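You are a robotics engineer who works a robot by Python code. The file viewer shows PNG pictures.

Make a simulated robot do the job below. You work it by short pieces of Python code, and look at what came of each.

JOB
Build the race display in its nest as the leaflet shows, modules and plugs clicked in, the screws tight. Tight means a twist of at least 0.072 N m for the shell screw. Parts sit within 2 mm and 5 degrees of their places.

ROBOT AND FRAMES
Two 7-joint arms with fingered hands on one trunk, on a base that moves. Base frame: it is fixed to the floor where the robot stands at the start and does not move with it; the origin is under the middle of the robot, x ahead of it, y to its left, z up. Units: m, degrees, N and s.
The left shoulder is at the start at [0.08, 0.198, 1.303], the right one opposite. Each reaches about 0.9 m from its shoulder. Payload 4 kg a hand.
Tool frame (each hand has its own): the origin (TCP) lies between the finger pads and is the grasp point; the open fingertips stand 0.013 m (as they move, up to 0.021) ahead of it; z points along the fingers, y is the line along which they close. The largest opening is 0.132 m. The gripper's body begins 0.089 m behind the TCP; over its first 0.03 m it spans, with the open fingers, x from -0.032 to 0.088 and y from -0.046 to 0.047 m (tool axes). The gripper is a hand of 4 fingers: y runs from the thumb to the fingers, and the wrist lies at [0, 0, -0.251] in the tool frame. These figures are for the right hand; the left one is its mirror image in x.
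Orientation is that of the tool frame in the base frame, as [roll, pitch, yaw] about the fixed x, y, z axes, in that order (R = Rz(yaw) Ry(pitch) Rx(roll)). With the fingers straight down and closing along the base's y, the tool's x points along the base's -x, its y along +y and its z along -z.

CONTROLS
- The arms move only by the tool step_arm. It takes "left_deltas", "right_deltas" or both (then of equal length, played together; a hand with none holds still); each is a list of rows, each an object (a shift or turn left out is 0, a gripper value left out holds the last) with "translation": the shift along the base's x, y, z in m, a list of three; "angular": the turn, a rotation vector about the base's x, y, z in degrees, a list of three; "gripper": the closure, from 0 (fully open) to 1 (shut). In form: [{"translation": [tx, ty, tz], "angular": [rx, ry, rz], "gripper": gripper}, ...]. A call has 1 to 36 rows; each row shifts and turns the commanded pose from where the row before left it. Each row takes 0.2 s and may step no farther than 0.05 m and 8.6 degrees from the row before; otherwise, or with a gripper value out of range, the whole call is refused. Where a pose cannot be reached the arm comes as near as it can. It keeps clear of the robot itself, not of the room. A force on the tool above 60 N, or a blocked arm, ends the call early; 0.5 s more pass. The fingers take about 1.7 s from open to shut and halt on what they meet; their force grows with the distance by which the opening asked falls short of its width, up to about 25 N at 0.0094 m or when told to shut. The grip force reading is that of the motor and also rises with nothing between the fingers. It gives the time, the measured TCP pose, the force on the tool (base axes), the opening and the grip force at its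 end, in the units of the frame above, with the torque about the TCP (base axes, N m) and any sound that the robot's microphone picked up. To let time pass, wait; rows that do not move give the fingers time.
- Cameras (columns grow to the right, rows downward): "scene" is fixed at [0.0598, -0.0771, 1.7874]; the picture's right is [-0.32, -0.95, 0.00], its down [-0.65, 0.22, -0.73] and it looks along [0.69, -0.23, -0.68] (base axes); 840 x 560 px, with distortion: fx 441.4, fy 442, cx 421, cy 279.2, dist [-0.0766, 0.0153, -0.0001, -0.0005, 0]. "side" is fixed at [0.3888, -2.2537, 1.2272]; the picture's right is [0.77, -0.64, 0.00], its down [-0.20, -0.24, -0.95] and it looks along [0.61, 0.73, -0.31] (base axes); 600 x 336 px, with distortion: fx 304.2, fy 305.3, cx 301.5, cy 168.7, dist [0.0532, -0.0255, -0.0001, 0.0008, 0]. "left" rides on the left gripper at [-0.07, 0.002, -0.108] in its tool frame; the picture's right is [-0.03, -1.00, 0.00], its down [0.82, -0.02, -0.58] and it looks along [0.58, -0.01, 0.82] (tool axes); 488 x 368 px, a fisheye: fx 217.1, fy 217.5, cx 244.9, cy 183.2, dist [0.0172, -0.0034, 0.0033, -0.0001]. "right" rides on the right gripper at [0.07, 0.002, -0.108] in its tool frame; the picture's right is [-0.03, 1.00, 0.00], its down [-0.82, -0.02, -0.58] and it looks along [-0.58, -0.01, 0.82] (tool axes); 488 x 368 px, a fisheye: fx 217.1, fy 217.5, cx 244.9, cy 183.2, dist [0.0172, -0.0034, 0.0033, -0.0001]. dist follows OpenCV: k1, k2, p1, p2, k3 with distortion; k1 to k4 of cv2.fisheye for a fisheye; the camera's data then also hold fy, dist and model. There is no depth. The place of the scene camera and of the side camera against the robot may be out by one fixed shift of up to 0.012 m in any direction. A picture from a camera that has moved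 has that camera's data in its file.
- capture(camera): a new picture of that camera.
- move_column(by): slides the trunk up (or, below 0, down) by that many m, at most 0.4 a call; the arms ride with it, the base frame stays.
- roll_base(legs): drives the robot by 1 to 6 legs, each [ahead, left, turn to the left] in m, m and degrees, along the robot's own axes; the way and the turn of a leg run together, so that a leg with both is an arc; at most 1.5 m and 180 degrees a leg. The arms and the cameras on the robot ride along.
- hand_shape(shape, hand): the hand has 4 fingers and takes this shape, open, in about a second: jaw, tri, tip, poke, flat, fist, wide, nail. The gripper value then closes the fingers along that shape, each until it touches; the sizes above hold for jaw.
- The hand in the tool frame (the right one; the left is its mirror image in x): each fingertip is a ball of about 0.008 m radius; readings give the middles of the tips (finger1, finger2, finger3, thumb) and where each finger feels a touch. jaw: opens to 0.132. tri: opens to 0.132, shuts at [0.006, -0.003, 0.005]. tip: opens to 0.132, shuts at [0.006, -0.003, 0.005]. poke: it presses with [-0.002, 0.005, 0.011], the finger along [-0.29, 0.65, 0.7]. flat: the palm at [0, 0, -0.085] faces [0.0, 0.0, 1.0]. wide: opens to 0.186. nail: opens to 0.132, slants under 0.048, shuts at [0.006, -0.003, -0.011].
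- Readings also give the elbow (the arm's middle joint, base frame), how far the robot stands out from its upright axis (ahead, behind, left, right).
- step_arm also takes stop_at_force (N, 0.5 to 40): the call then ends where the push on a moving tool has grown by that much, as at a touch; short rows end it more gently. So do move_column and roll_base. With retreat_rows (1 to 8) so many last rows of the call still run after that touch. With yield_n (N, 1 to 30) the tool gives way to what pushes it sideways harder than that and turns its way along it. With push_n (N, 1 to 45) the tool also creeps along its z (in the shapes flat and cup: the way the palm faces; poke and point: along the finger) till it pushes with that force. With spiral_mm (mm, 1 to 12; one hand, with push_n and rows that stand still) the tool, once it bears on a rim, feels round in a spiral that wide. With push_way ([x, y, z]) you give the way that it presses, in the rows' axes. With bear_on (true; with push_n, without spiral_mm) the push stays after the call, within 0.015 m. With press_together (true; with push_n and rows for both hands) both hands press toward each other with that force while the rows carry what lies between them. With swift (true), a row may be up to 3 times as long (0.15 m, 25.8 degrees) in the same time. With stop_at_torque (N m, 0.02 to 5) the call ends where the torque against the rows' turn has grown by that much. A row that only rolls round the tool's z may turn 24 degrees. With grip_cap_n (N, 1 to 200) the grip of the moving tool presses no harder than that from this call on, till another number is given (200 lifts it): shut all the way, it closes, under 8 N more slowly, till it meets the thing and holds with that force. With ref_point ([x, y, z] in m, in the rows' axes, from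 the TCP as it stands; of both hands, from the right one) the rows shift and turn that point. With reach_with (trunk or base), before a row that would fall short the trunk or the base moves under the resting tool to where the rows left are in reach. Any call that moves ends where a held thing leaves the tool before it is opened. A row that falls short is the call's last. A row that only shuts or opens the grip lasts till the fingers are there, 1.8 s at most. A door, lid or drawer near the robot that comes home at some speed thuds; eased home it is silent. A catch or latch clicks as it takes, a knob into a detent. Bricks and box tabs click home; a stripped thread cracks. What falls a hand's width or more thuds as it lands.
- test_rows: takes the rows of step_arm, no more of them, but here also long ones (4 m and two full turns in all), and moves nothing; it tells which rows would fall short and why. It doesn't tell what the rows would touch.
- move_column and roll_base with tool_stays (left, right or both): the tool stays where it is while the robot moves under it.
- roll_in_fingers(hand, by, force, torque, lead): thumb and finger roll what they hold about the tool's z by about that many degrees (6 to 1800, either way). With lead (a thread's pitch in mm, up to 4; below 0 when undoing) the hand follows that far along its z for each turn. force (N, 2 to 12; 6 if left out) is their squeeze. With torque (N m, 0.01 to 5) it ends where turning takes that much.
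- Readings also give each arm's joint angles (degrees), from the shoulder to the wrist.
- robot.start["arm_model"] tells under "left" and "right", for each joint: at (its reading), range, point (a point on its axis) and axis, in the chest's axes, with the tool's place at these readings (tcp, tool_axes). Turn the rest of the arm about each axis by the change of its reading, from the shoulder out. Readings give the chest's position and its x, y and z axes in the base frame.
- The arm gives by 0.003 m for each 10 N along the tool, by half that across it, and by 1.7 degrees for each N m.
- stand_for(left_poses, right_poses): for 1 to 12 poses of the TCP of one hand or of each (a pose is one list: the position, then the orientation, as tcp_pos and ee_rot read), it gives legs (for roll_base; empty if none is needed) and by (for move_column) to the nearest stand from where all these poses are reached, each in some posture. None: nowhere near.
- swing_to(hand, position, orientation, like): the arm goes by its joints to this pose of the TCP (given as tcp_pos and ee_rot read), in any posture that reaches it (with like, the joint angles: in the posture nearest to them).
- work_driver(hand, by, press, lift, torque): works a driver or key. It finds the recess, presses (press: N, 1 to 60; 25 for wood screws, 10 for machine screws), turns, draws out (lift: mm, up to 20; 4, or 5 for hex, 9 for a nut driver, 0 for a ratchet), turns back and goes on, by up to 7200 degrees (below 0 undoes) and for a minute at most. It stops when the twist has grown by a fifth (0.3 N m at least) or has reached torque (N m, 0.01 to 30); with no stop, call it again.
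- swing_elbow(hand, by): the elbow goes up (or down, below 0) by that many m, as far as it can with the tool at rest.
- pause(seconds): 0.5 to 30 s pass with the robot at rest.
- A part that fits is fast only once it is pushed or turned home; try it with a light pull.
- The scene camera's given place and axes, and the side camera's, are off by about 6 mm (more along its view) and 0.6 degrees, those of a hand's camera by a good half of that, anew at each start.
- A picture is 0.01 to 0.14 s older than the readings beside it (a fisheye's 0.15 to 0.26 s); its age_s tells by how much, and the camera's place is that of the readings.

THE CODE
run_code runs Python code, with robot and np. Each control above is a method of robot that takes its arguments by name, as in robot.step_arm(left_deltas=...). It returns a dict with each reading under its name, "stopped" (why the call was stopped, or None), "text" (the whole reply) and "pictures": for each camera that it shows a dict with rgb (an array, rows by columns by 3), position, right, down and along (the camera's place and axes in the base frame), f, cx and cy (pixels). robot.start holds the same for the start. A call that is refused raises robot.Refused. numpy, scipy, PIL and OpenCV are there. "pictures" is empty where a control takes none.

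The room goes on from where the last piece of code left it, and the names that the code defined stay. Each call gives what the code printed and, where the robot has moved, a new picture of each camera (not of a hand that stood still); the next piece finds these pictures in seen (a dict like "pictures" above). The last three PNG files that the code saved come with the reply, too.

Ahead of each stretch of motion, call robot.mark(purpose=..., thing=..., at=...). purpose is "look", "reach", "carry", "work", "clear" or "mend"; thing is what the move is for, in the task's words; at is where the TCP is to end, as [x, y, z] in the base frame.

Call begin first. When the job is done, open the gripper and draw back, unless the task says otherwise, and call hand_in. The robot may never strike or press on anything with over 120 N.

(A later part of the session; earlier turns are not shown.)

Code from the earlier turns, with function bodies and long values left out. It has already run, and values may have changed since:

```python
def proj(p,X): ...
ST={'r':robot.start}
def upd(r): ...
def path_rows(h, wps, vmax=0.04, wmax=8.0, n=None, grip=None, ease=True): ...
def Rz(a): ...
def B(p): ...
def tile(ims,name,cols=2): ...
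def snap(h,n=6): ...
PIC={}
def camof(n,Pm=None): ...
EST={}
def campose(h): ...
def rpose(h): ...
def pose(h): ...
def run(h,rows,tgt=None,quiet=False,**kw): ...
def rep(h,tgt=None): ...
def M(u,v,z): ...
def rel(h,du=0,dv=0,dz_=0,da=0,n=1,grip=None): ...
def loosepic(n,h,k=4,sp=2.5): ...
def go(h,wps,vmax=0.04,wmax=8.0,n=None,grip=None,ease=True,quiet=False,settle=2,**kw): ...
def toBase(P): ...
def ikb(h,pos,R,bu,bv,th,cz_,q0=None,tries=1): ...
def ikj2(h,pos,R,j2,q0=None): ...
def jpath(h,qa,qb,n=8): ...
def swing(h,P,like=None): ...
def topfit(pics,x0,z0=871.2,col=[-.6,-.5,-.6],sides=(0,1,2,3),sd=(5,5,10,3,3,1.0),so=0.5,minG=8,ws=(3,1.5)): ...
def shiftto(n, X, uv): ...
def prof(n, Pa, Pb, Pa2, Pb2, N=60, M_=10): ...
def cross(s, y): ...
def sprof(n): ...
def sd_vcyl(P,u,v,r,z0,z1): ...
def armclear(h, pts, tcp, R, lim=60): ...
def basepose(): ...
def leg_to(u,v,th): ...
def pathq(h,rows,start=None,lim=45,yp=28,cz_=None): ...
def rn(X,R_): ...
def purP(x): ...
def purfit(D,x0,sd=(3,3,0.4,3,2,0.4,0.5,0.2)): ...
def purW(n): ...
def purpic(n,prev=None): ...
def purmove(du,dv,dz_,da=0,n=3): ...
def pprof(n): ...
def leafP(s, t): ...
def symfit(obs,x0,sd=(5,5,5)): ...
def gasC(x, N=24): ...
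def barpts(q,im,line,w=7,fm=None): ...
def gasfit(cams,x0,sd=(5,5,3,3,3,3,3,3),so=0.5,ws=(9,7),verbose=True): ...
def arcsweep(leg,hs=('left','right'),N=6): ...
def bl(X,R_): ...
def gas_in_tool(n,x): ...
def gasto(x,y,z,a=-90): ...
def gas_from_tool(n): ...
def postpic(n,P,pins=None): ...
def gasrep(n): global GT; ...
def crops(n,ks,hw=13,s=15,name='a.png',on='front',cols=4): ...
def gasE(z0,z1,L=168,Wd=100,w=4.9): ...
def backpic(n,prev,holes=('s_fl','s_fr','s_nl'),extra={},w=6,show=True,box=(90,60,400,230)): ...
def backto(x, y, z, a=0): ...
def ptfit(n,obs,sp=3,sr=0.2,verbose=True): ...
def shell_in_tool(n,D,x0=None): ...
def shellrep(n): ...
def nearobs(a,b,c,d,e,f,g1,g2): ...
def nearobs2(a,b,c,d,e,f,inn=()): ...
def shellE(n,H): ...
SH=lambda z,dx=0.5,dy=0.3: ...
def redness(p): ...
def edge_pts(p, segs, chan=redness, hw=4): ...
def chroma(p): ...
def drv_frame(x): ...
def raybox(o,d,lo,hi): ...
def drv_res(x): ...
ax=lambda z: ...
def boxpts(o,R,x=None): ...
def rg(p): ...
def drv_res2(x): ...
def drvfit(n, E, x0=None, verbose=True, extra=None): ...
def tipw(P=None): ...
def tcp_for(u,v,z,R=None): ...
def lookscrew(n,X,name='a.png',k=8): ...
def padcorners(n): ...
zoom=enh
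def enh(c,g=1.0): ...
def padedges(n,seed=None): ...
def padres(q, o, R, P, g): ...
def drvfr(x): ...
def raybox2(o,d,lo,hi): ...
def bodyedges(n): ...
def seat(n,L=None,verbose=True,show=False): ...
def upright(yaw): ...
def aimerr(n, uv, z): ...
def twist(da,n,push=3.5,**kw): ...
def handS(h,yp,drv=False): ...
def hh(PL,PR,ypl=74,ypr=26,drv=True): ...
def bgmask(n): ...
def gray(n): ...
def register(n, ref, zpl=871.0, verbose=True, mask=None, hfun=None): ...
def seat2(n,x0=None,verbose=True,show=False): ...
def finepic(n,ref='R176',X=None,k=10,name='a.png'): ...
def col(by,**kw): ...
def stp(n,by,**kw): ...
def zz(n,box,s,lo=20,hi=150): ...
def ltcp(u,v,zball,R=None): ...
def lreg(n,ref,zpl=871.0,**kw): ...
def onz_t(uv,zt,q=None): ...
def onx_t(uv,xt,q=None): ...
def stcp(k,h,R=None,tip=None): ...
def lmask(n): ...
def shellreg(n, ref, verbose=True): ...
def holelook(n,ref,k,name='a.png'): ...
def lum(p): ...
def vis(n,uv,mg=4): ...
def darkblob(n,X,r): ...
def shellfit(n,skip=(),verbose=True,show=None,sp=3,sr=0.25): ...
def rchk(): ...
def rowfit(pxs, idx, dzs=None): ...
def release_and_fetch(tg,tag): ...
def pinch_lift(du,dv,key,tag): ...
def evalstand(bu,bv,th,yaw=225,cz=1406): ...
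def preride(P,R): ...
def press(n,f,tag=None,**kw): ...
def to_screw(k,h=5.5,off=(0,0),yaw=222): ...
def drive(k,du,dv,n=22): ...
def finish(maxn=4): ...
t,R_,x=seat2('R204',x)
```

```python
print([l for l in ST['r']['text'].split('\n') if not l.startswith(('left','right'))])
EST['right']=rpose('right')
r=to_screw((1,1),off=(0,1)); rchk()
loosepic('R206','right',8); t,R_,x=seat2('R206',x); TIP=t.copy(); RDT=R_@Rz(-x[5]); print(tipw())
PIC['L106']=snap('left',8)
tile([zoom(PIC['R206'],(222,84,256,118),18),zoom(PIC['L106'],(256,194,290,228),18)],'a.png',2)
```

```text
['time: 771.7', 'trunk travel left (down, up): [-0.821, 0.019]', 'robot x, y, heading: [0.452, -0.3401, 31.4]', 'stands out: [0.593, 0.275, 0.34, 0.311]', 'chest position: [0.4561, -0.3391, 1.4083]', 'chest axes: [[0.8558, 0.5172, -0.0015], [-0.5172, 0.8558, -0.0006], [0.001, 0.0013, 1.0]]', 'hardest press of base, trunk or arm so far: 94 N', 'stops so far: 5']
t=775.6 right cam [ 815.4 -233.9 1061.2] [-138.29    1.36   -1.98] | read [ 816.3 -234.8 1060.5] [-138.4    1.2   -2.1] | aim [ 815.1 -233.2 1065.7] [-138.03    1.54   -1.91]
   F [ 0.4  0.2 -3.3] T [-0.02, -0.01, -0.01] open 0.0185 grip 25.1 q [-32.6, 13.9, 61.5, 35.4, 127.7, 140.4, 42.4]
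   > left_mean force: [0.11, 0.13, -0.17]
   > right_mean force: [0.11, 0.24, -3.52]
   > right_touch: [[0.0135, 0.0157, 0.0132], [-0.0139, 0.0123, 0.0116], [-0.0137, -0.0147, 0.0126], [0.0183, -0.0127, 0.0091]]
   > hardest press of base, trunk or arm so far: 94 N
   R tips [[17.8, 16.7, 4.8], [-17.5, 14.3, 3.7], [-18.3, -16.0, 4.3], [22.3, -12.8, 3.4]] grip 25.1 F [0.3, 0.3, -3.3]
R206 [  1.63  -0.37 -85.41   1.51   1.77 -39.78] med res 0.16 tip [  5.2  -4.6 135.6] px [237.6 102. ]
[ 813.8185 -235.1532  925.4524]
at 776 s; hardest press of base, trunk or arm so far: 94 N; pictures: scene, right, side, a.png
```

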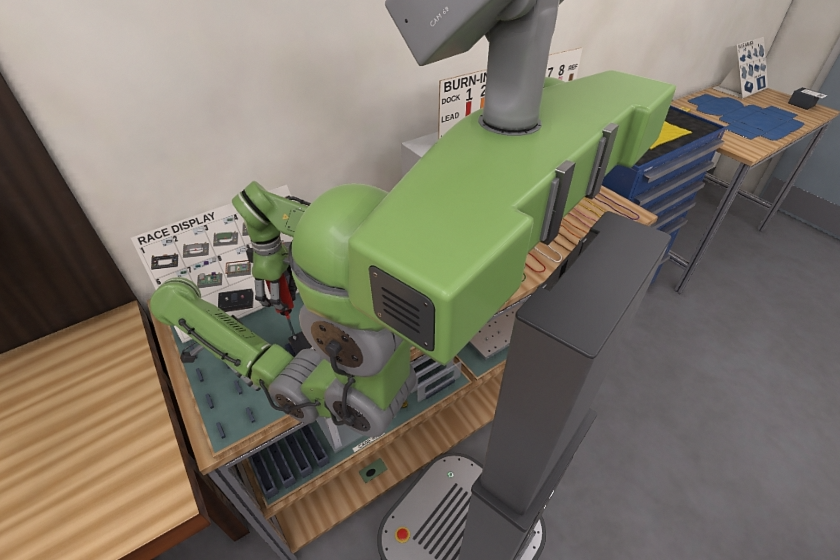

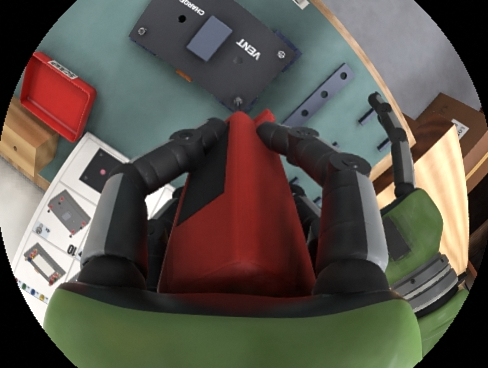

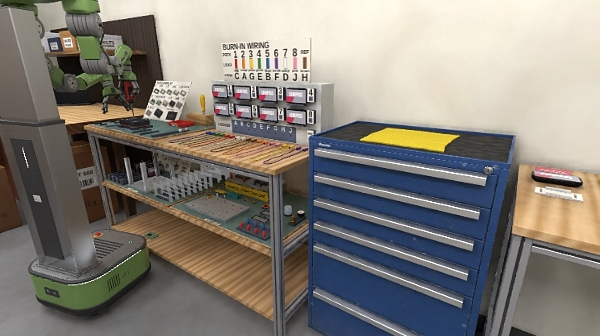

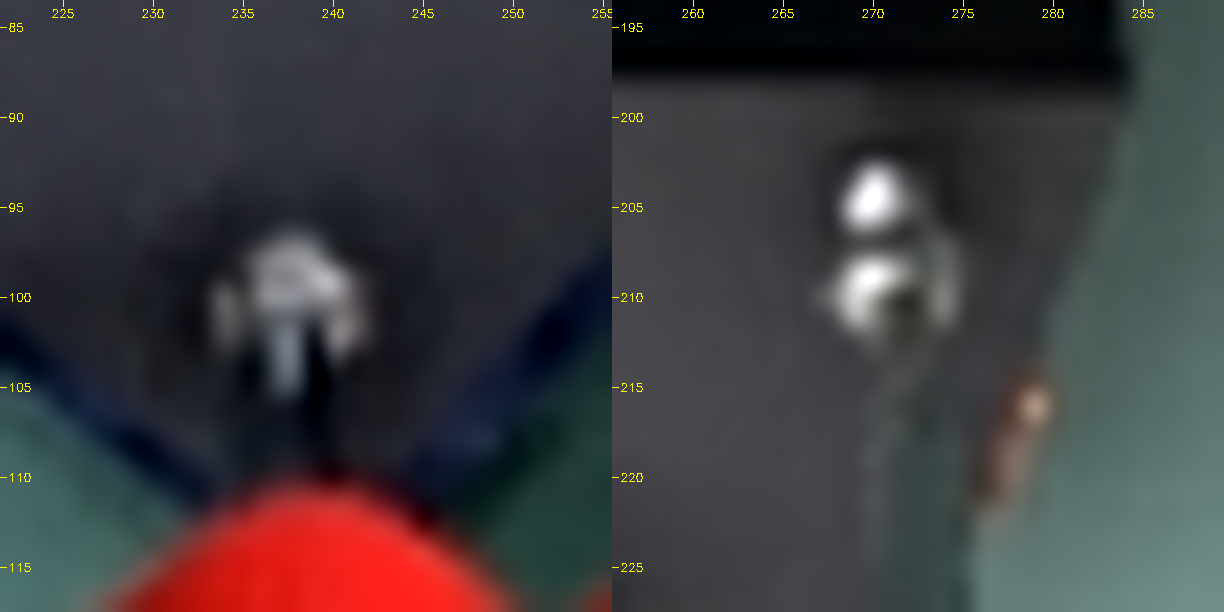

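```python
r=drive((1,1),-0.6,-0.5,n=24)
r=finish(8); rchk()
print([l for l in ST['r']['text'].split('\n') if not l.startswith(('left','right'))])
PIC['L107']=snap('left',6)
tile([zoom(PIC['L106'],(256,194,290,228),18),zoom(PIC['L107'],(256,194,290,228),18)],'a.png',2)
tile([zoom(PIC['L107'],(190,160,300,265),8)],'b.png',1)
```

```text
seated [ 812.6 -233.6  920.4] [0.2 0.1 4. ]
t 781.5 tip [ 813.1 -234.1  918.5] read [ 812.8 -233.4  917.9] F [-0.   0.3  5.9] T [-0.04, 0.0, -0.03] None
   > right_mean force: [0.42, -0.02, 6.57]
t 782.2 tip [ 812.9 -233.6  917.4] F [0.2 0.1 6.2] T [-0.01, -0.03, 0.0] []
t 782.9 tip [ 813.4 -233.   916.2] F [-0.1  0.1  5.6] T [-0.05, -0.04, 0.01] []
t 783.6 tip [ 813.4 -233.   915.9] F [-0.1  0.1  4.9] T [-0.03, -0.03, 0.06] []
t 784.3 tip [ 813.3 -232.9  915.9] F [ 0.4 -0.   5.5] T [-0.02, 0.0, 0.13] []
   R tips [[17.4, 18.0, 5.4], [-17.5, 14.3, 3.7], [-18.3, -16.0, 4.3], [22.3, -12.8, 3.4]] grip 24.7 F [-0.4, 0.3, 4.6]
['time: 784.3', 'trunk travel left (down, up): [-0.821, 0.019]', 'robot x, y, heading: [0.452, -0.3401, 31.4]', 'stands out: [0.593, 0.275, 0.341, 0.29]', 'chest position: [0.4568, -0.3392, 1.4082]', 'chest axes: [[0.8558, 0.5172, -0.002], [-0.5172, 0.8558, -0.0009], [0.0012, 0.0018, 1.0]]', 'hardest press of base, trunk or arm so far: 94 N', 'stops so far: 5']
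at 785 s; hardest press of base, trunk or arm so far: 94 N; pictures: scene, right, side, a.png, b.png
```

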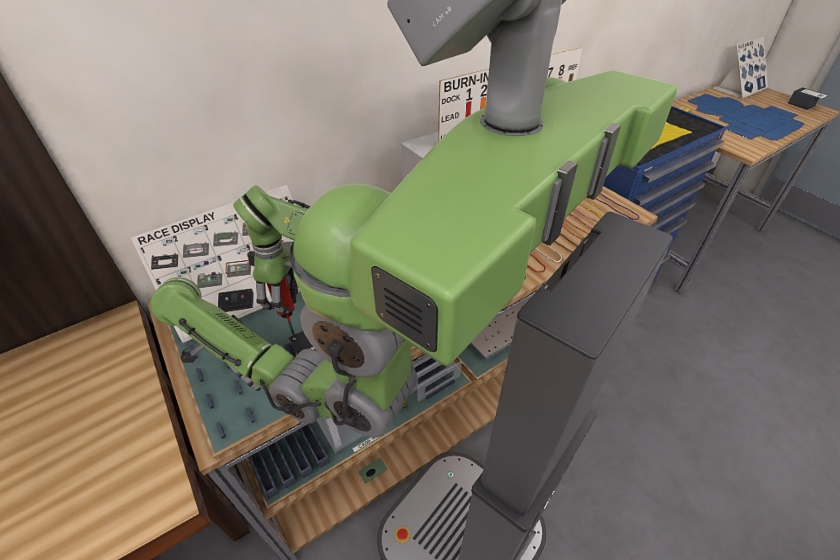

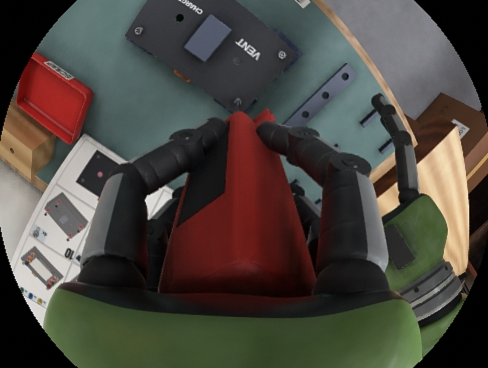

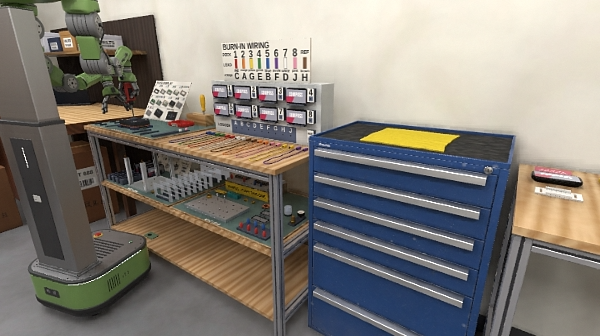

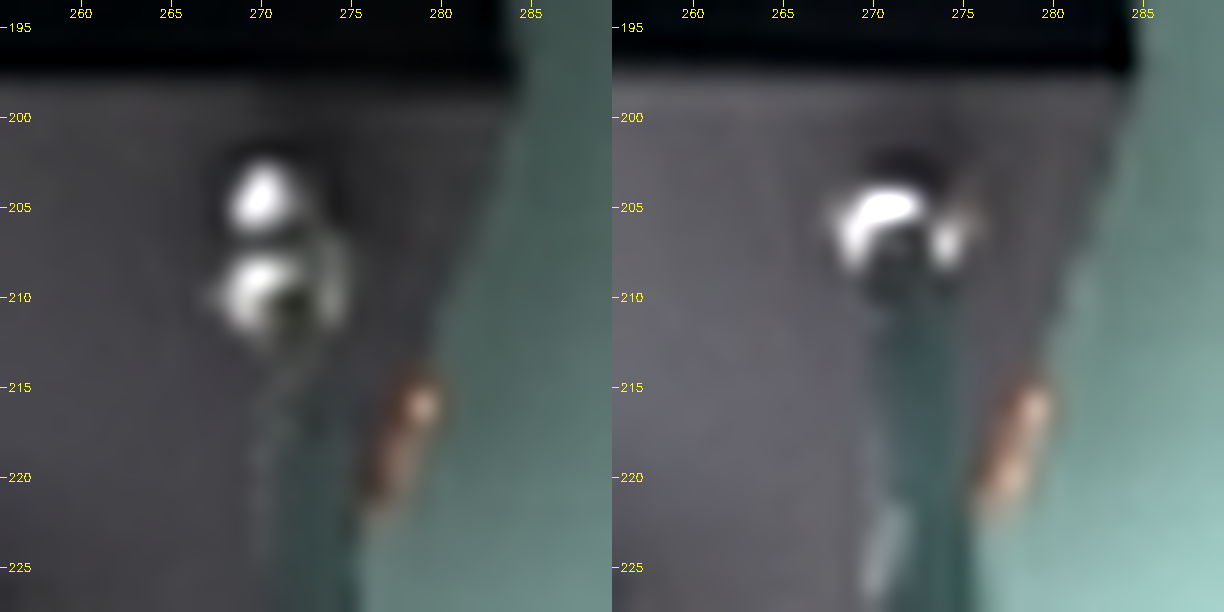

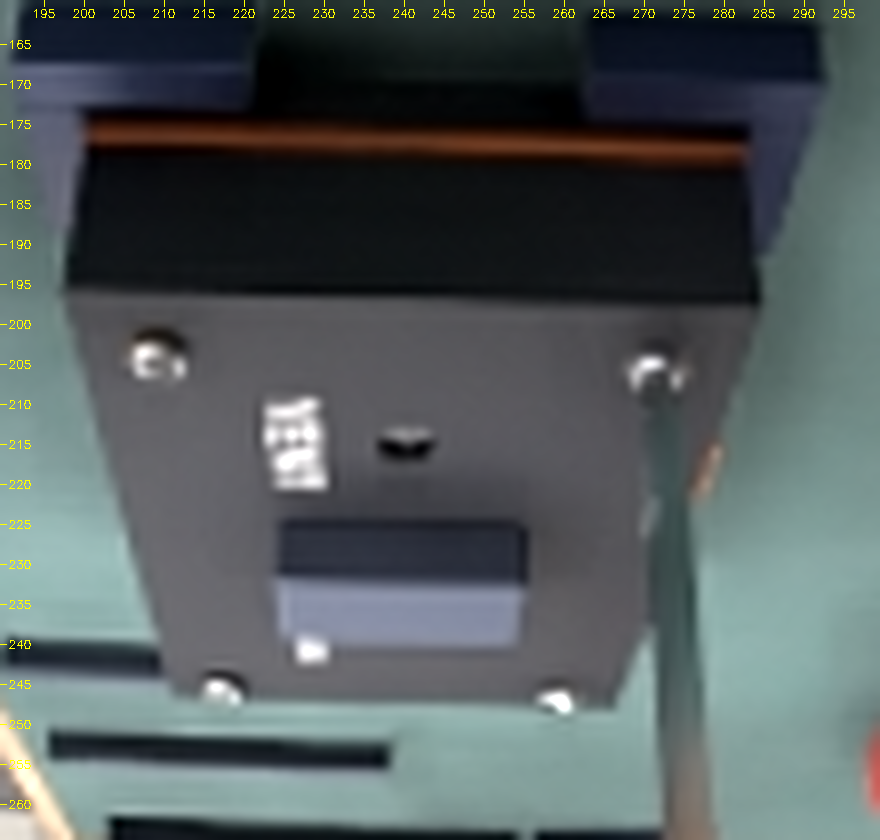

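```python
for i in range(2):
    r=upd(robot.pause(seconds=0.5))
    print('t',r['time'],'tip',np.round(tipw(rpose('right')),1),'F',np.round(B(np.array(r['right_mean force'])),1),'T',r['right_wrist_torque'],r['right_ee_rot'],[l for l in r['text'].split('\n') if not l.startswith(('left','right','trunk','robot x','stands','chest','time','hardest','stops so'))])
rchk()
```

```text
t 787.8 tip [ 813.2 -233.1  915.8] F [0.1 0.2 5.6] T [0.01, 0.0, 0.07] [177.9, 1.5, -122.2] []
t 788.4 tip [ 813.1 -232.9  915.8] F [-0.2  0.3  6.6] T [0.02, -0.01, 0.34] [177.8, 1.4, -122.0] []
   R tips [[17.4, 18.0, 5.4], [-17.5, 14.3, 3.7], [-18.3, -16.0, 4.3], [22.3, -12.8, 3.4]] grip 25.0 F [-1.0, -0.6, 10.9]
at 788 s; hardest press of base, trunk or arm so far: 94 N; pictures: scene, side
```

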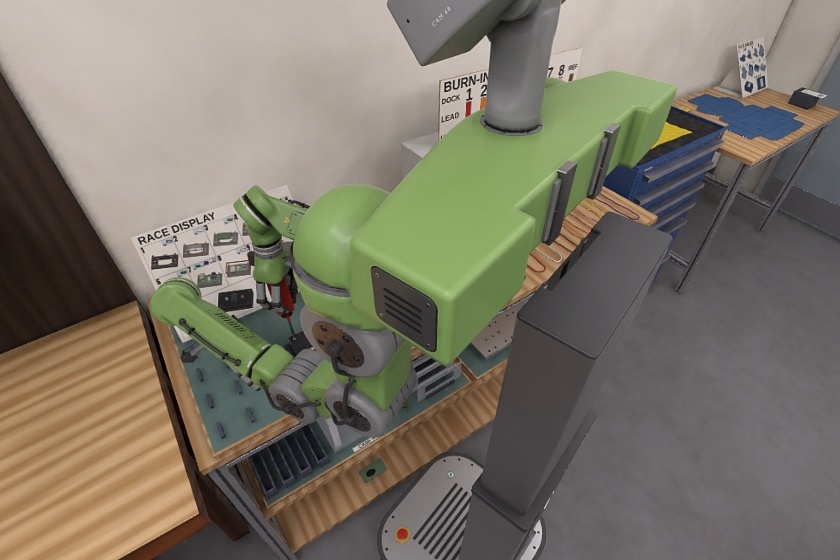

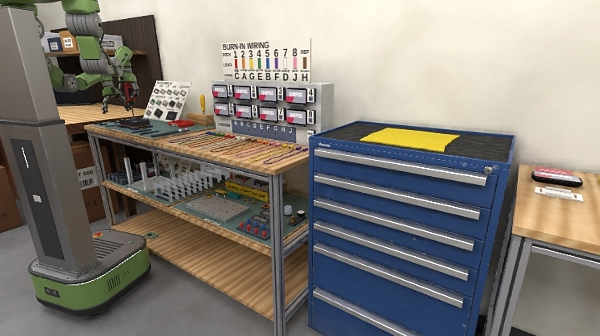

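```python
robot.mark(purpose='carry',thing='electric driver',at=tcp_for(1079.6,-516.2,876).tolist())
r=run('right',rel('right',0,0,5,n=1)+rel('right',0,0,10,n=1)+rel('right',0,0,12,n=1)); rchk()
print([l for l in r['text'].split('\n') if not l.startswith(('left','right'))])
loosepic('R207','right',8); t,R_,x=seat2('R207',x); TIP=t.copy(); RDT=R_@Rz(-x[5]); print(tipw())
loosepic('L108','left',10)
tile([zoom(PIC['L108'],(190,160,300,265),10)],'b.png',1)
tile([zoom(PIC['R207'],(120,10,310,125),8)],'a.png',1)
```

```text
t=789.7 right cam [ 814.  -234.9 1075.7] [-138.21    1.25   -1.98] | read [ 815.6 -233.9 1075.3] [-138.3    1.4   -2.1]
   F [ 0.2 -0.5 -3.2] T [0.05, -0.03, -0.01] open 0.0187 grip 24.9 q [-32.6, 14.2, 63.7, 34.3, 125.7, 143.0, 40.4]
   > right_touch: [[0.0149, 0.0165, 0.0142], [-0.0137, 0.0115, 0.0123], [-0.014, -0.0148, 0.014], [0.019, -0.013, 0.0088]]
   > hardest press of base, trunk or arm so far: 94 N
   R tips [[17.4, 18.0, 5.4], [-17.5, 14.3, 3.7], [-18.1, -15.7, 5.6], [22.3, -12.8, 3.4]] grip 24.9 F [0.3, -0.4, -3.2]
['time: 789.7', 'trunk travel left (down, up): [-0.821, 0.019]', 'robot x, y, heading: [0.452, -0.3402, 31.4]', 'stands out: [0.593, 0.275, 0.341, 0.29]', 'chest position: [0.4568, -0.3392, 1.4093]', 'chest axes: [[0.8559, 0.5172, -0.0026], [-0.5172, 0.8559, -0.0011], [0.0017, 0.0023, 1.0]]', 'hardest press of base, trunk or arm so far: 94 N', 'stops so far: 5']
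R207 [  1.66  -0.44 -85.62   1.44   1.76 -39.8 ] med res 0.13 tip [  5.1  -4.6 135.4] px [237.6 102.1]
[ 812.367  -236.2593  940.1279]
at 790 s; hardest press of base, trunk or arm so far: 94 N; pictures: scene, right, side, b.png, a.png
```

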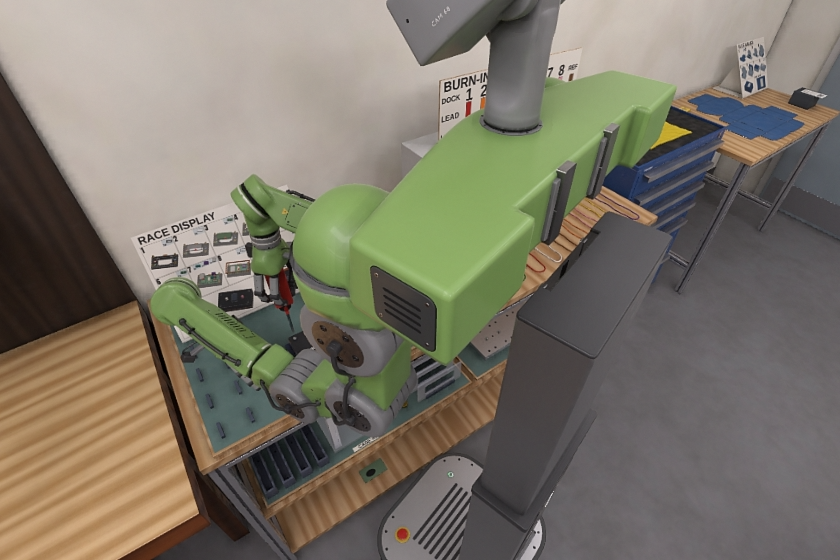

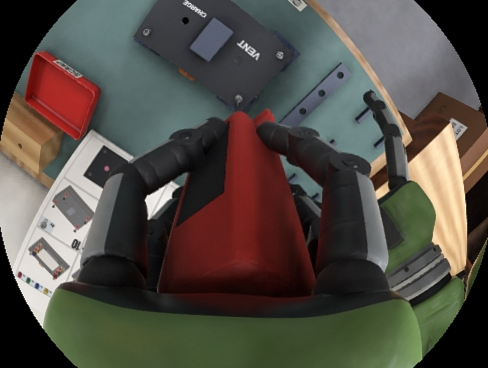

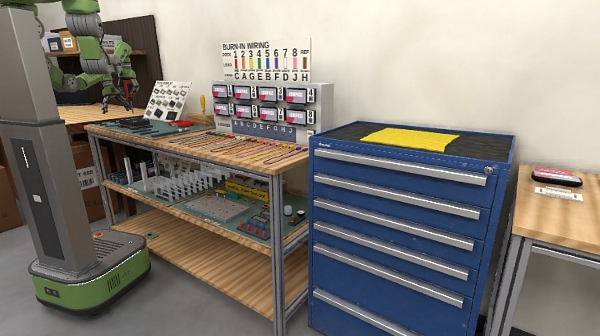

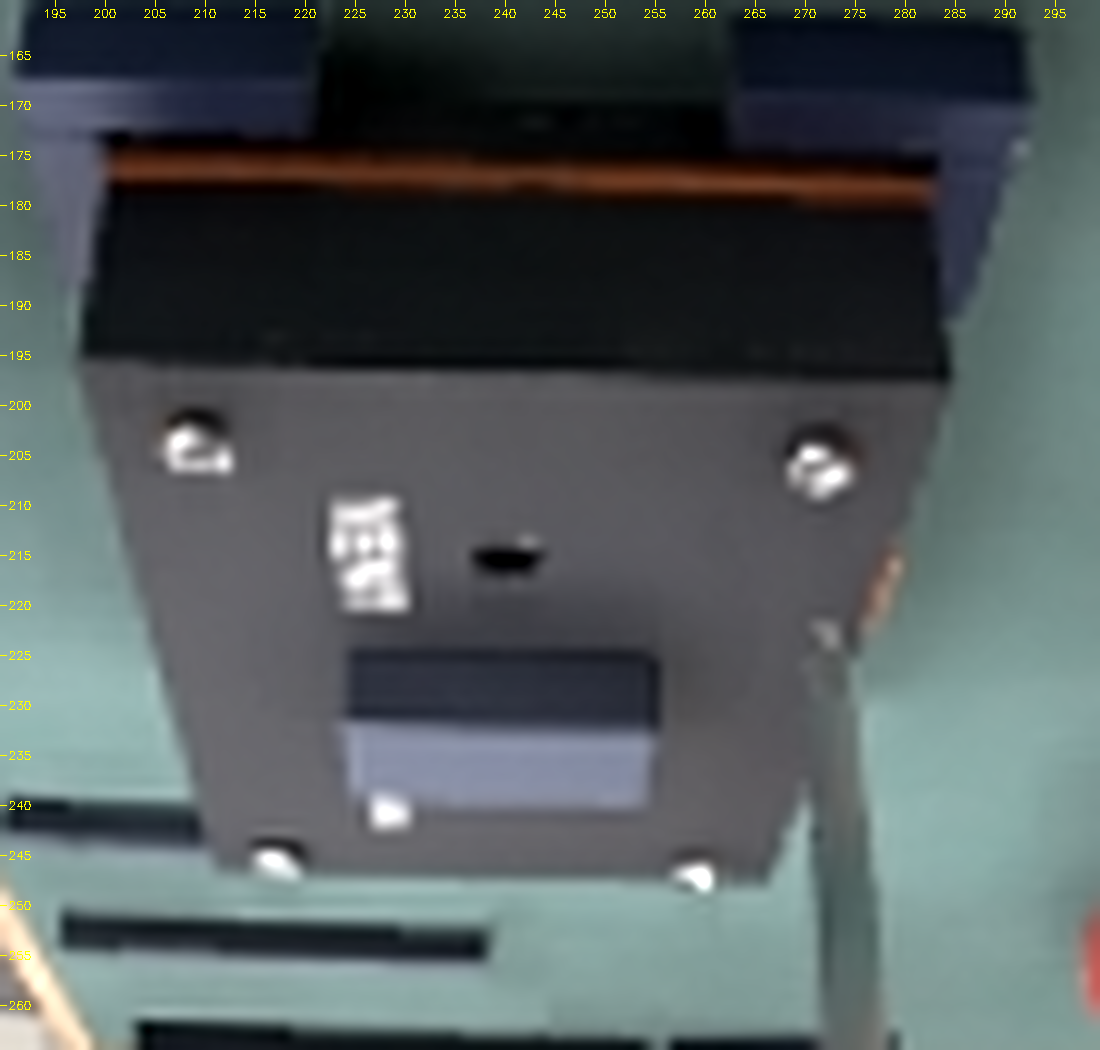

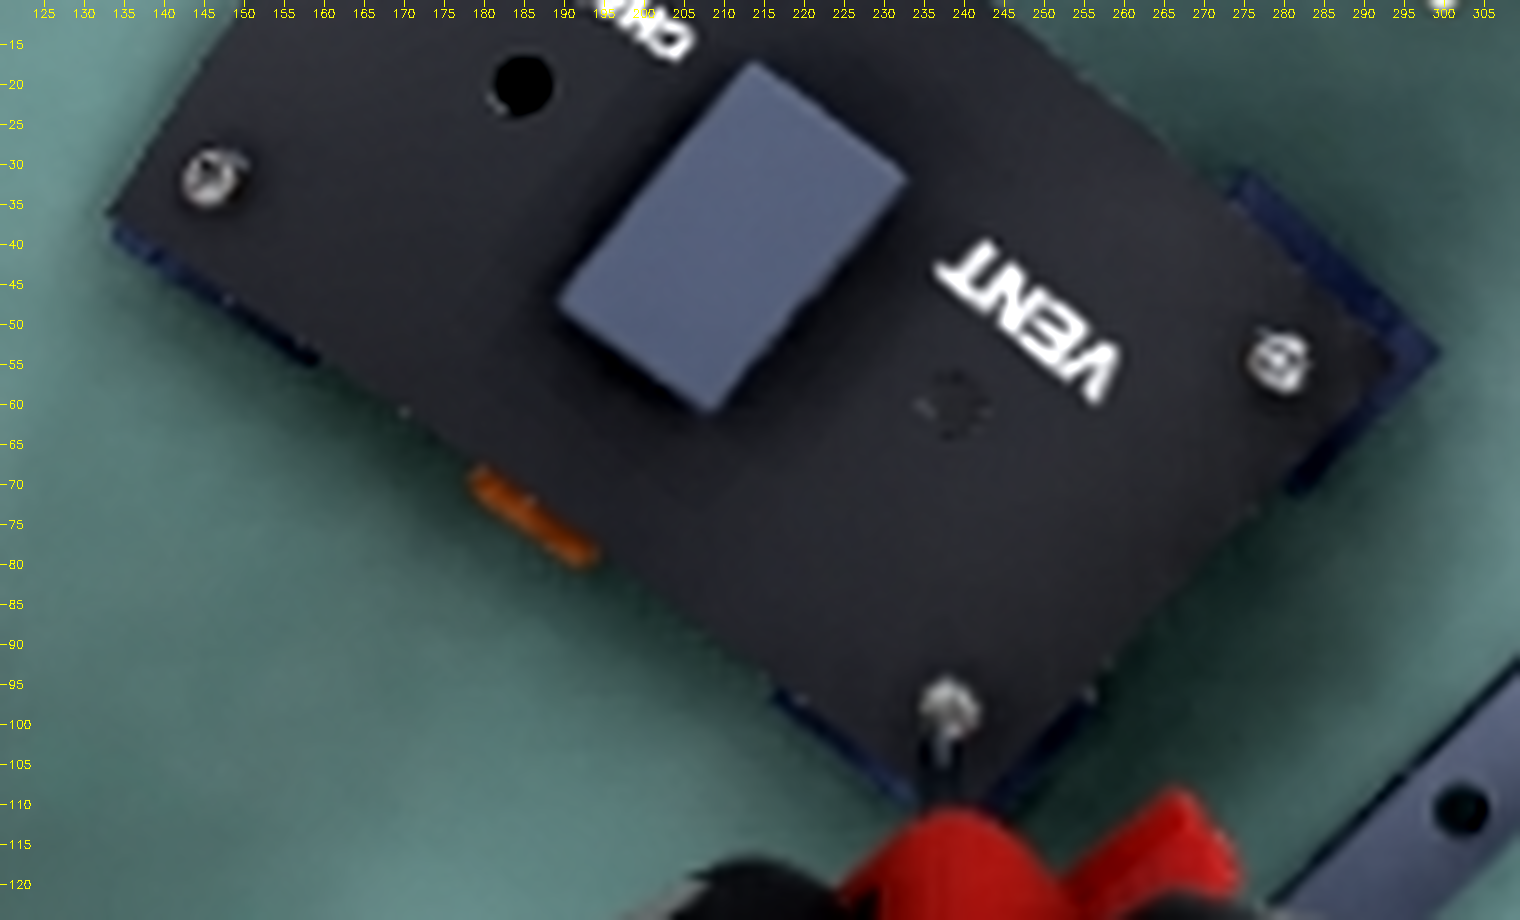

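```python
EST['right']=rpose('right')
Rr=upright(230); tg=tcp_for(1079.6,-516.2,950,Rr)
wps=[(tcp_for(830,-290,958,upright(223)),upright(223)),(tcp_for(930,-450,965,upright(227)),upright(227)),(tcp_for(1070,-512,965,Rr),Rr),(tg,None)]
rows=path_rows('right',wps,vmax=0.04); pathq('right',rows,lim=60)
print(robot.test_rows(right_deltas=rows)['text'])
```

```text
0 [821, -251, 1081] [-30, 11, 71, 28, 128, 140, 40] 0.0
   3 [870, -351, 1096] [-18, 4, 79, 30, 122, 148, 20] 0.0
   6 [931, -448, 1101] [-4, 8, 78, 27, 123, 147, 4] 0.0
   9 [1035, -495, 1101] [4, 38, 43, 27, 129, 139, 0] 0.0
   11 [1080, -515, 1086] [6, 57, 18, 27, 137, 128, 4] 0.0
arm {} hand {'rdrv': (-13.4, 11, 0), 'ydrv': (31.1, 11, 0)}
every row is in reach
right fingertips at the last pose, as now bent (base frame): [[1.156, -0.206, 1.081], [1.174, -0.174, 1.083], [1.201, -0.187, 1.081], [1.182, -0.222, 1.082]]
at 790 s; hardest press of base, trunk or arm so far: 94 N; pictures: scene, side
```

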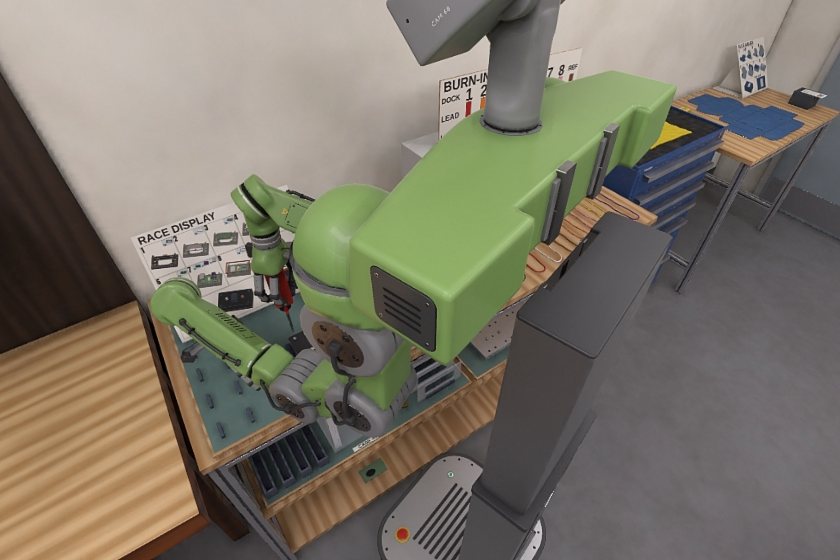

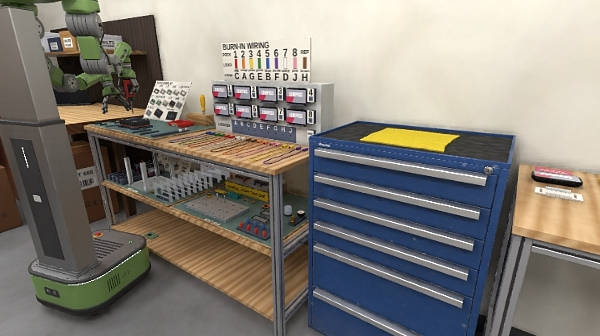

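```python
wps[-1]=(tcp_for(1079.6,-516.2,951,Rr),None)
r=go('right',wps,vmax=0.04); rchk()
loosepic('R208','right',8); t,R_,x=seat2('R208',x); TIP=t.copy(); RDT=R_@Rz(-x[5]); print(tipw())
q=camof('R208'); print('hole px',proj(q,M(1079.6,-516.2,939)), 'axis',B(pose('right')[1]@RDT[:,2]))
tile([zoom(PIC['R208'],(218,80,258,120),18),zoom(PIC['R208'],(160,20,320,140),6)],'a.png',2)
```

```text
t=793.0 right cam [1081.4 -517.3 1086.5] [-130.24    1.57   -1.68] | read [1082.3 -517.6 1085.2] [-130.2    1.6   -1.7] | aim [1080.3 -514.6 1086.5] [-130.02    1.43   -1.76]
   F [ 0.2 -0.1 -2.8] T [0.0, -0.01, 0.03] open 0.0187 grip 25.0 q [6.2, 53.8, 27.8, 18.5, 138.9, 124.2, 6.1]
   > left_mean force: [0.02, 0.02, 0.32]
   > right_mean force: [0.3, 0.01, -3.3]
   > right_touch: [[0.0138, 0.0162, 0.0124], [-0.0147, 0.0125, 0.0119], [-0.0136, -0.0149, 0.0132], [0.0188, -0.0137, 0.009]]
   > hardest press of base, trunk or arm so far: 94 N
   R tips [[18.7, 16.5, 5.3], [-17.5, 13.7, 4.1], [-18.1, -15.7, 5.6], [22.1, -11.7, 3.2]] grip 25.0 F [0.2, 0.0, -2.8]
R208 [  1.52  -0.57 -85.29   1.81   1.93 -39.65] med res 0.17 tip [  5.8  -5.1 135.7] px [237.1 101.5]
[1080.916  -519.6895  950.6789]
hole px [[239.9218 100.2262]] axis [ 0.0006 -0.0061 -1.    ]
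at 793 s; hardest press of base, trunk or arm so far: 94 N; pictures: scene, right, side, a.png
```

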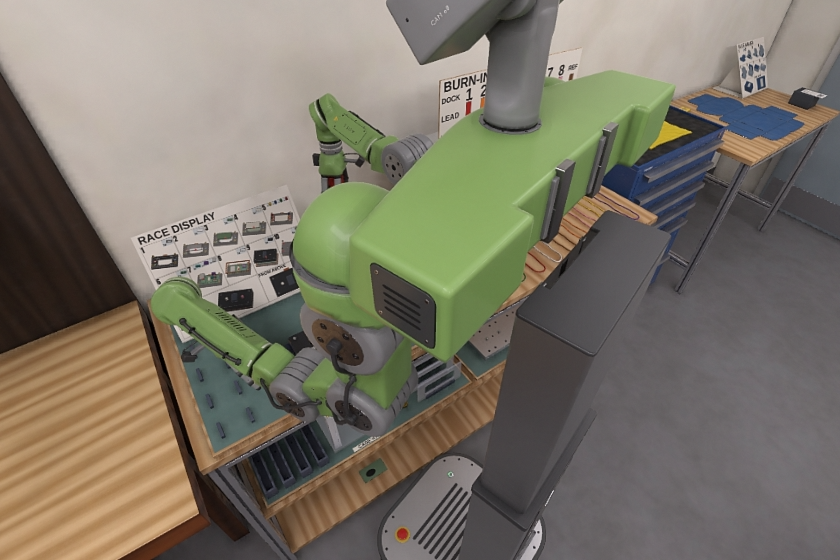

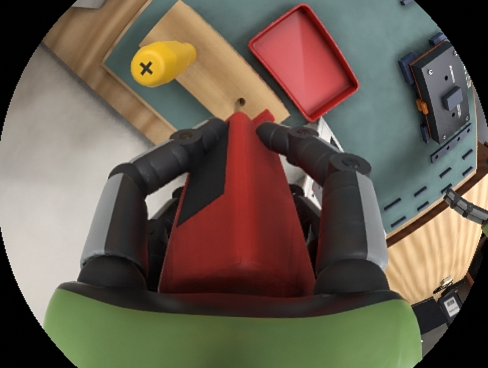

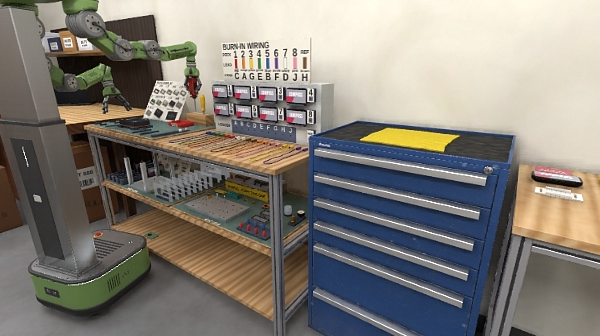

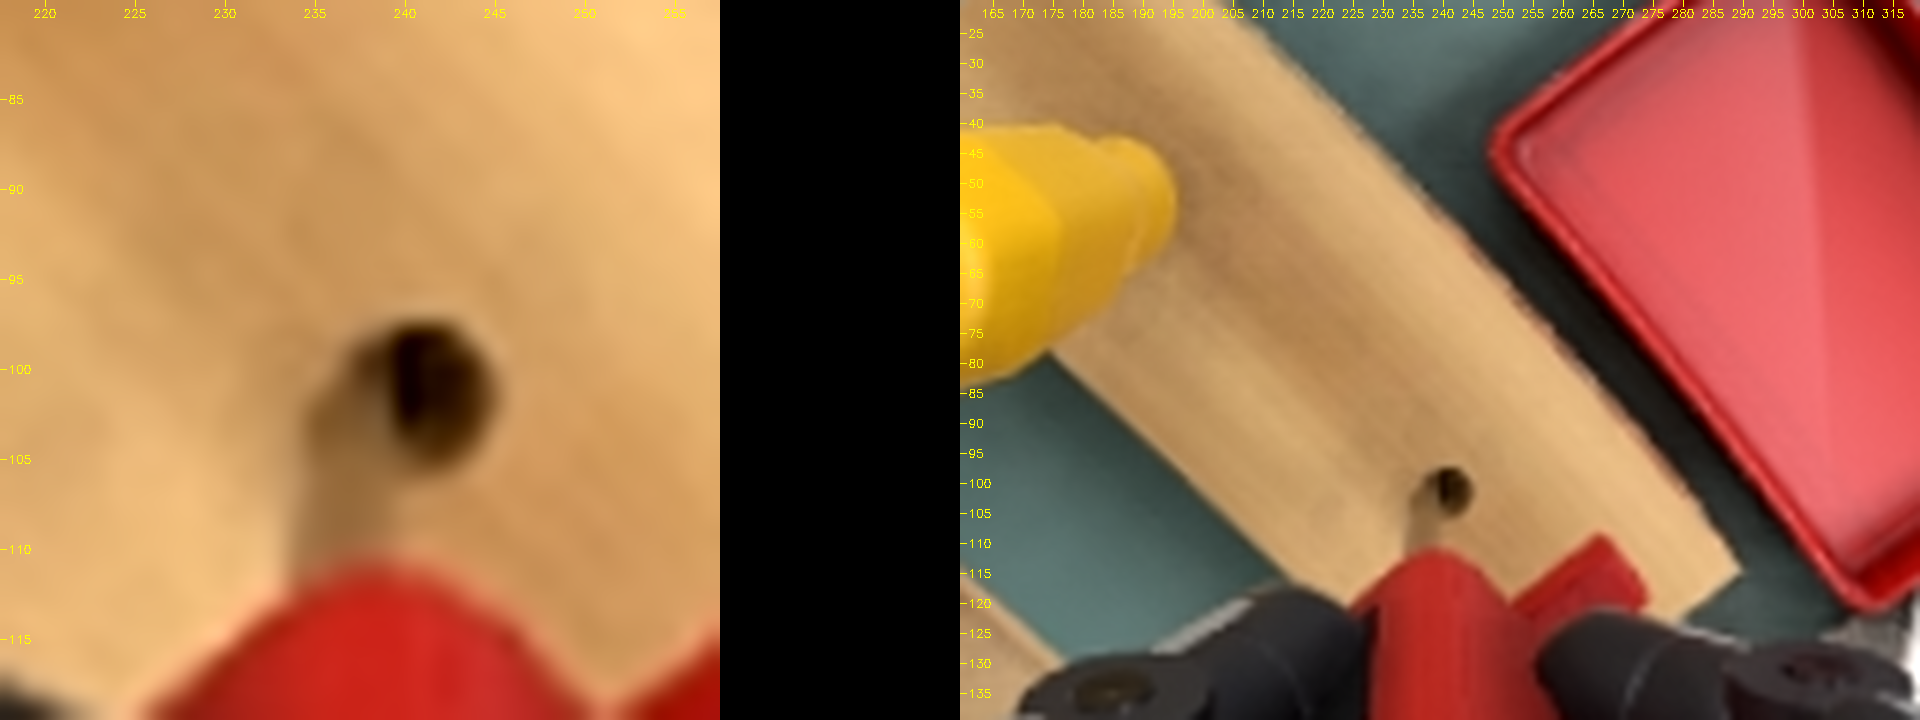

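```python
e=aimerr('R208',(240.8,101.4),939); print(e)
r=run('right',rel('right',e[0]*0.8,e[1]*0.8,-4,n=1)+rel('right',0,0,-4,n=1)+rel('right',n=2))
loosepic('R209','right',8); t,R_,x=seat2('R209',x); TIP=t.copy(); RDT=R_@Rz(-x[5]); print(tipw())
tile([zoom(PIC['R209'],(218,80,258,120),20)],'a.png',1)
```

```text
[ -1.116    5.2895 -11.6789]
t=794.7 right cam [1078.6 -512.4 1079.2] [-130.21    1.52   -1.56] | read [1077.3 -511.3 1079.6] [-130.2    1.6   -1.6]
   F [-0.4  0.2 -3. ] T [-0.02, -0.03, 0.01] open 0.0186 grip 25.3 q [5.6, 52.6, 28.1, 19.4, 139.1, 123.9, 6.9]
   > left_mean force: [0.03, 0.16, -0.37]
   > right_mean force: [-0.26, -0.2, -3.43]
   > right_touch: [[0.0139, 0.0152, 0.0128], [-0.0145, 0.0129, 0.0121], [-0.0142, -0.0147, 0.0134], [0.0188, -0.013, 0.0089]]
   > hardest press of base, trunk or arm so far: 94 N
R209 [  1.49  -0.56 -85.26   1.83   1.91 -39.7 ] med res 0.13 tip [  5.8  -5.1 135.7] px [237.1 101.4]
[1078.2458 -515.038   943.2889]
at 795 s; hardest press of base, trunk or arm so far: 94 N; pictures: scene, right, side, a.png
```

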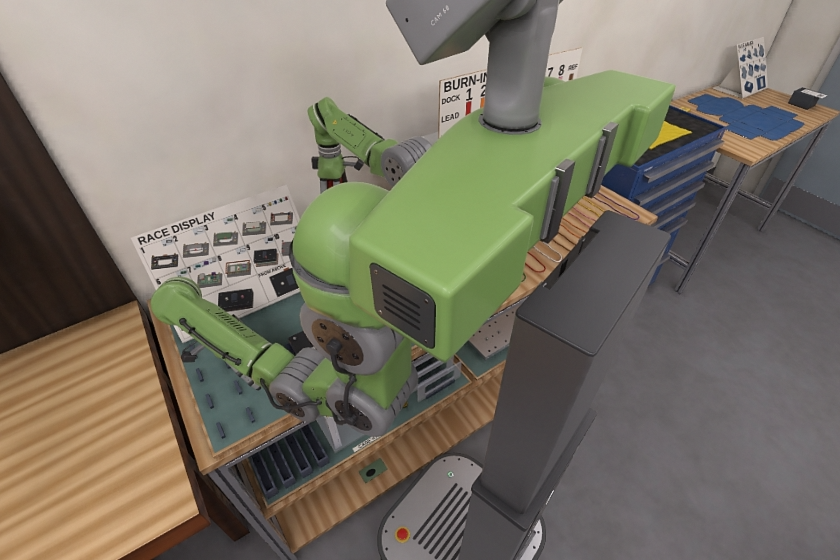

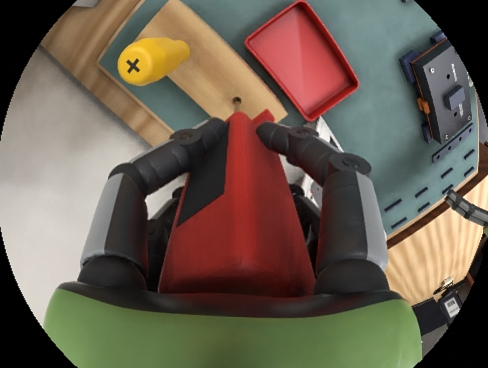

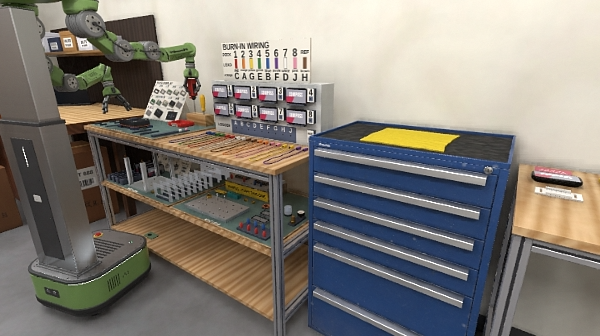

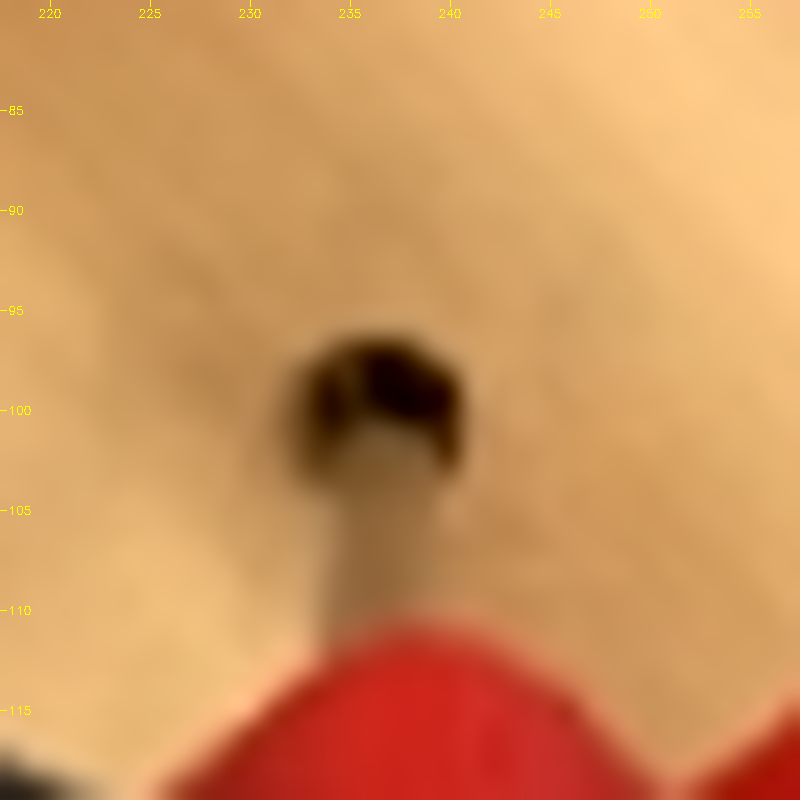

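```python
e=aimerr('R209',(236.4,100.5),939); print(e)
r=upd(robot.step_arm(right_deltas=rel('right',e[0]*0.6,e[1]*0.6,0,n=1)+rel('right',n=8),push_n=4,push_way=[0,0,-1])); EST['right']=campose('right'); rep('right'); print(tipw())
if tipw()[2]<922:
    r=press(15,4); rep('right')
rchk()
```

```text
[ 0.6542 -0.562  -4.2889]
t=796.9 right cam [1078.9 -511.6 1064.3] [-130.24    1.59   -1.67] | read [1078.9 -510.9 1062.7] [-130.2    1.6   -1.6]
   F [ 0.2  0.4 -3.4] T [0.0, -0.02, 0.01] open 0.0186 grip 24.4 q [5.6, 52.4, 25.7, 20.4, 140.5, 121.5, 8.2]
   > left_mean force: [-0.02, 0.19, 0.2]
   > right_mean force: [0.22, 0.16, -3.42]
   > right_touch: [[0.0144, 0.0164, 0.0129], [-0.0154, 0.0121, 0.0124], [-0.0138, -0.0154, 0.0129], [0.0195, -0.0131, 0.0091]]
   > hardest press of base, trunk or arm so far: 94 N
[1078.4215 -513.8728  928.3832]
   R tips [[18.7, 16.5, 5.3], [-17.5, 13.7, 4.1], [-18.1, -15.7, 5.6], [22.1, -11.7, 3.2]] grip 24.4 F [0.1, 0.4, -3.4]
at 797 s; hardest press of base, trunk or arm so far: 94 N; pictures: scene, right, side
```

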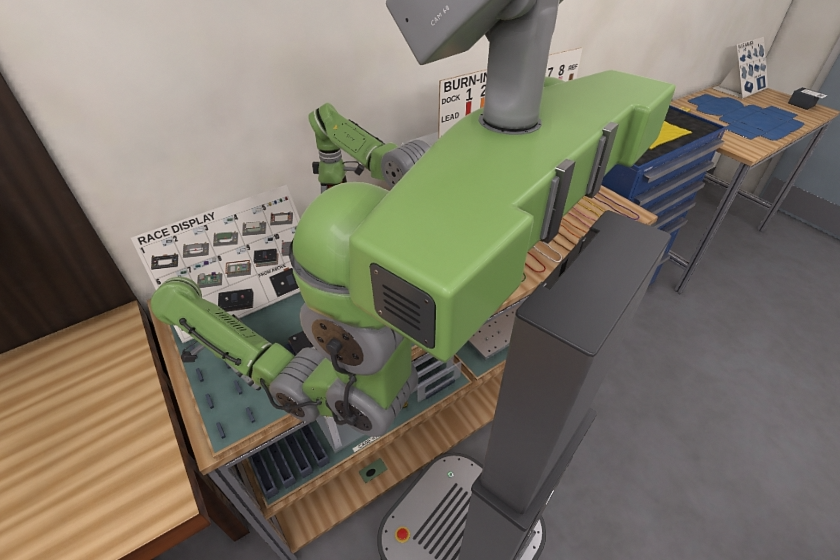

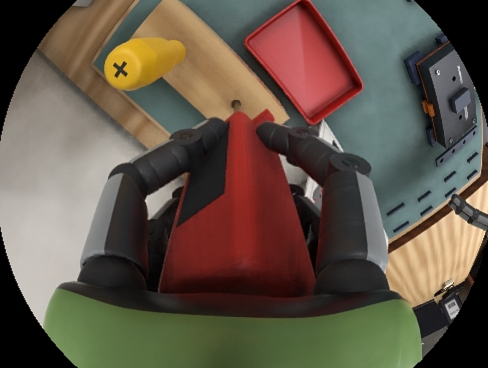

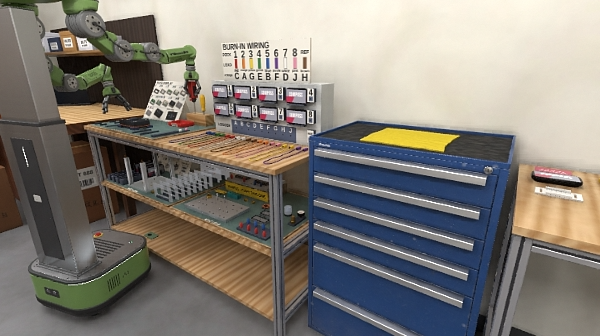

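```python
r=run('right',rel('right',0,0,-46,n=10),stop_at_force=5); print(tipw())
if not r['stopped']:
    r=press(8,3.5); rep('right')
rchk()
```

```text
t=799.3 right cam [1079.5 -511.6 1017.7] [-130.22    1.36   -1.52] | read [1079.  -511.2 1017.5] [-130.2    1.4   -1.5]
   F [ 0.7 -1.1 -3.2] T [-0.11, -0.05, -0.03] open 0.0187 grip 25.1 q [5.5, 54.1, 17.2, 21.8, 144.8, 113.4, 12.6]
   > right_touch: [[0.0143, 0.016, 0.0125], [-0.0157, 0.0118, 0.0124], [-0.0136, -0.0148, 0.0128], [0.0189, -0.0126, 0.0093]]
   > hardest press of base, trunk or arm so far: 94 N
[1078.898  -514.5988  881.7934]
t 801.1 tip [1078.5 -515.8  876. ] read [1078.1 -513.3  875.2] F [ 0.2 -2.9  2.3] T [-0.14, -0.03, 0.0] None
   > right_mean force: [0.67, -1.69, -1.44]
t=801.1 right cam [1078.7 -512.9 1011.9] [-130.21    1.46   -1.41] | read [1078.2 -510.  1011.1] [-130.2    1.4   -1.3]
   F [ 0.2 -2.9  2.3] T [-0.14, -0.03, 0.0] open 0.0187 grip 25.2 q [5.5, 54.9, 15.4, 21.7, 145.5, 111.9, 13.4]
   > left_mean force: [0.0, 0.02, 0.12]
   > right_mean force: [0.67, -1.69, -1.44]
   > right_touch: [[0.0136, 0.0159, 0.0131], [-0.0154, 0.0125, 0.0117], [-0.0136, -0.015, 0.0131], [0.0185, -0.013, 0.0098]]
   > hardest press of base, trunk or arm so far: 94 N
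   R tips [[18.7, 16.5, 5.3], [-17.5, 13.7, 4.1], [-18.1, -15.7, 5.6], [22.1, -11.7, 3.2]] grip 25.2 F [1.0, -2.7, 2.3]
at 801 s; hardest press of base, trunk or arm so far: 94 N; pictures: scene, right, side
```

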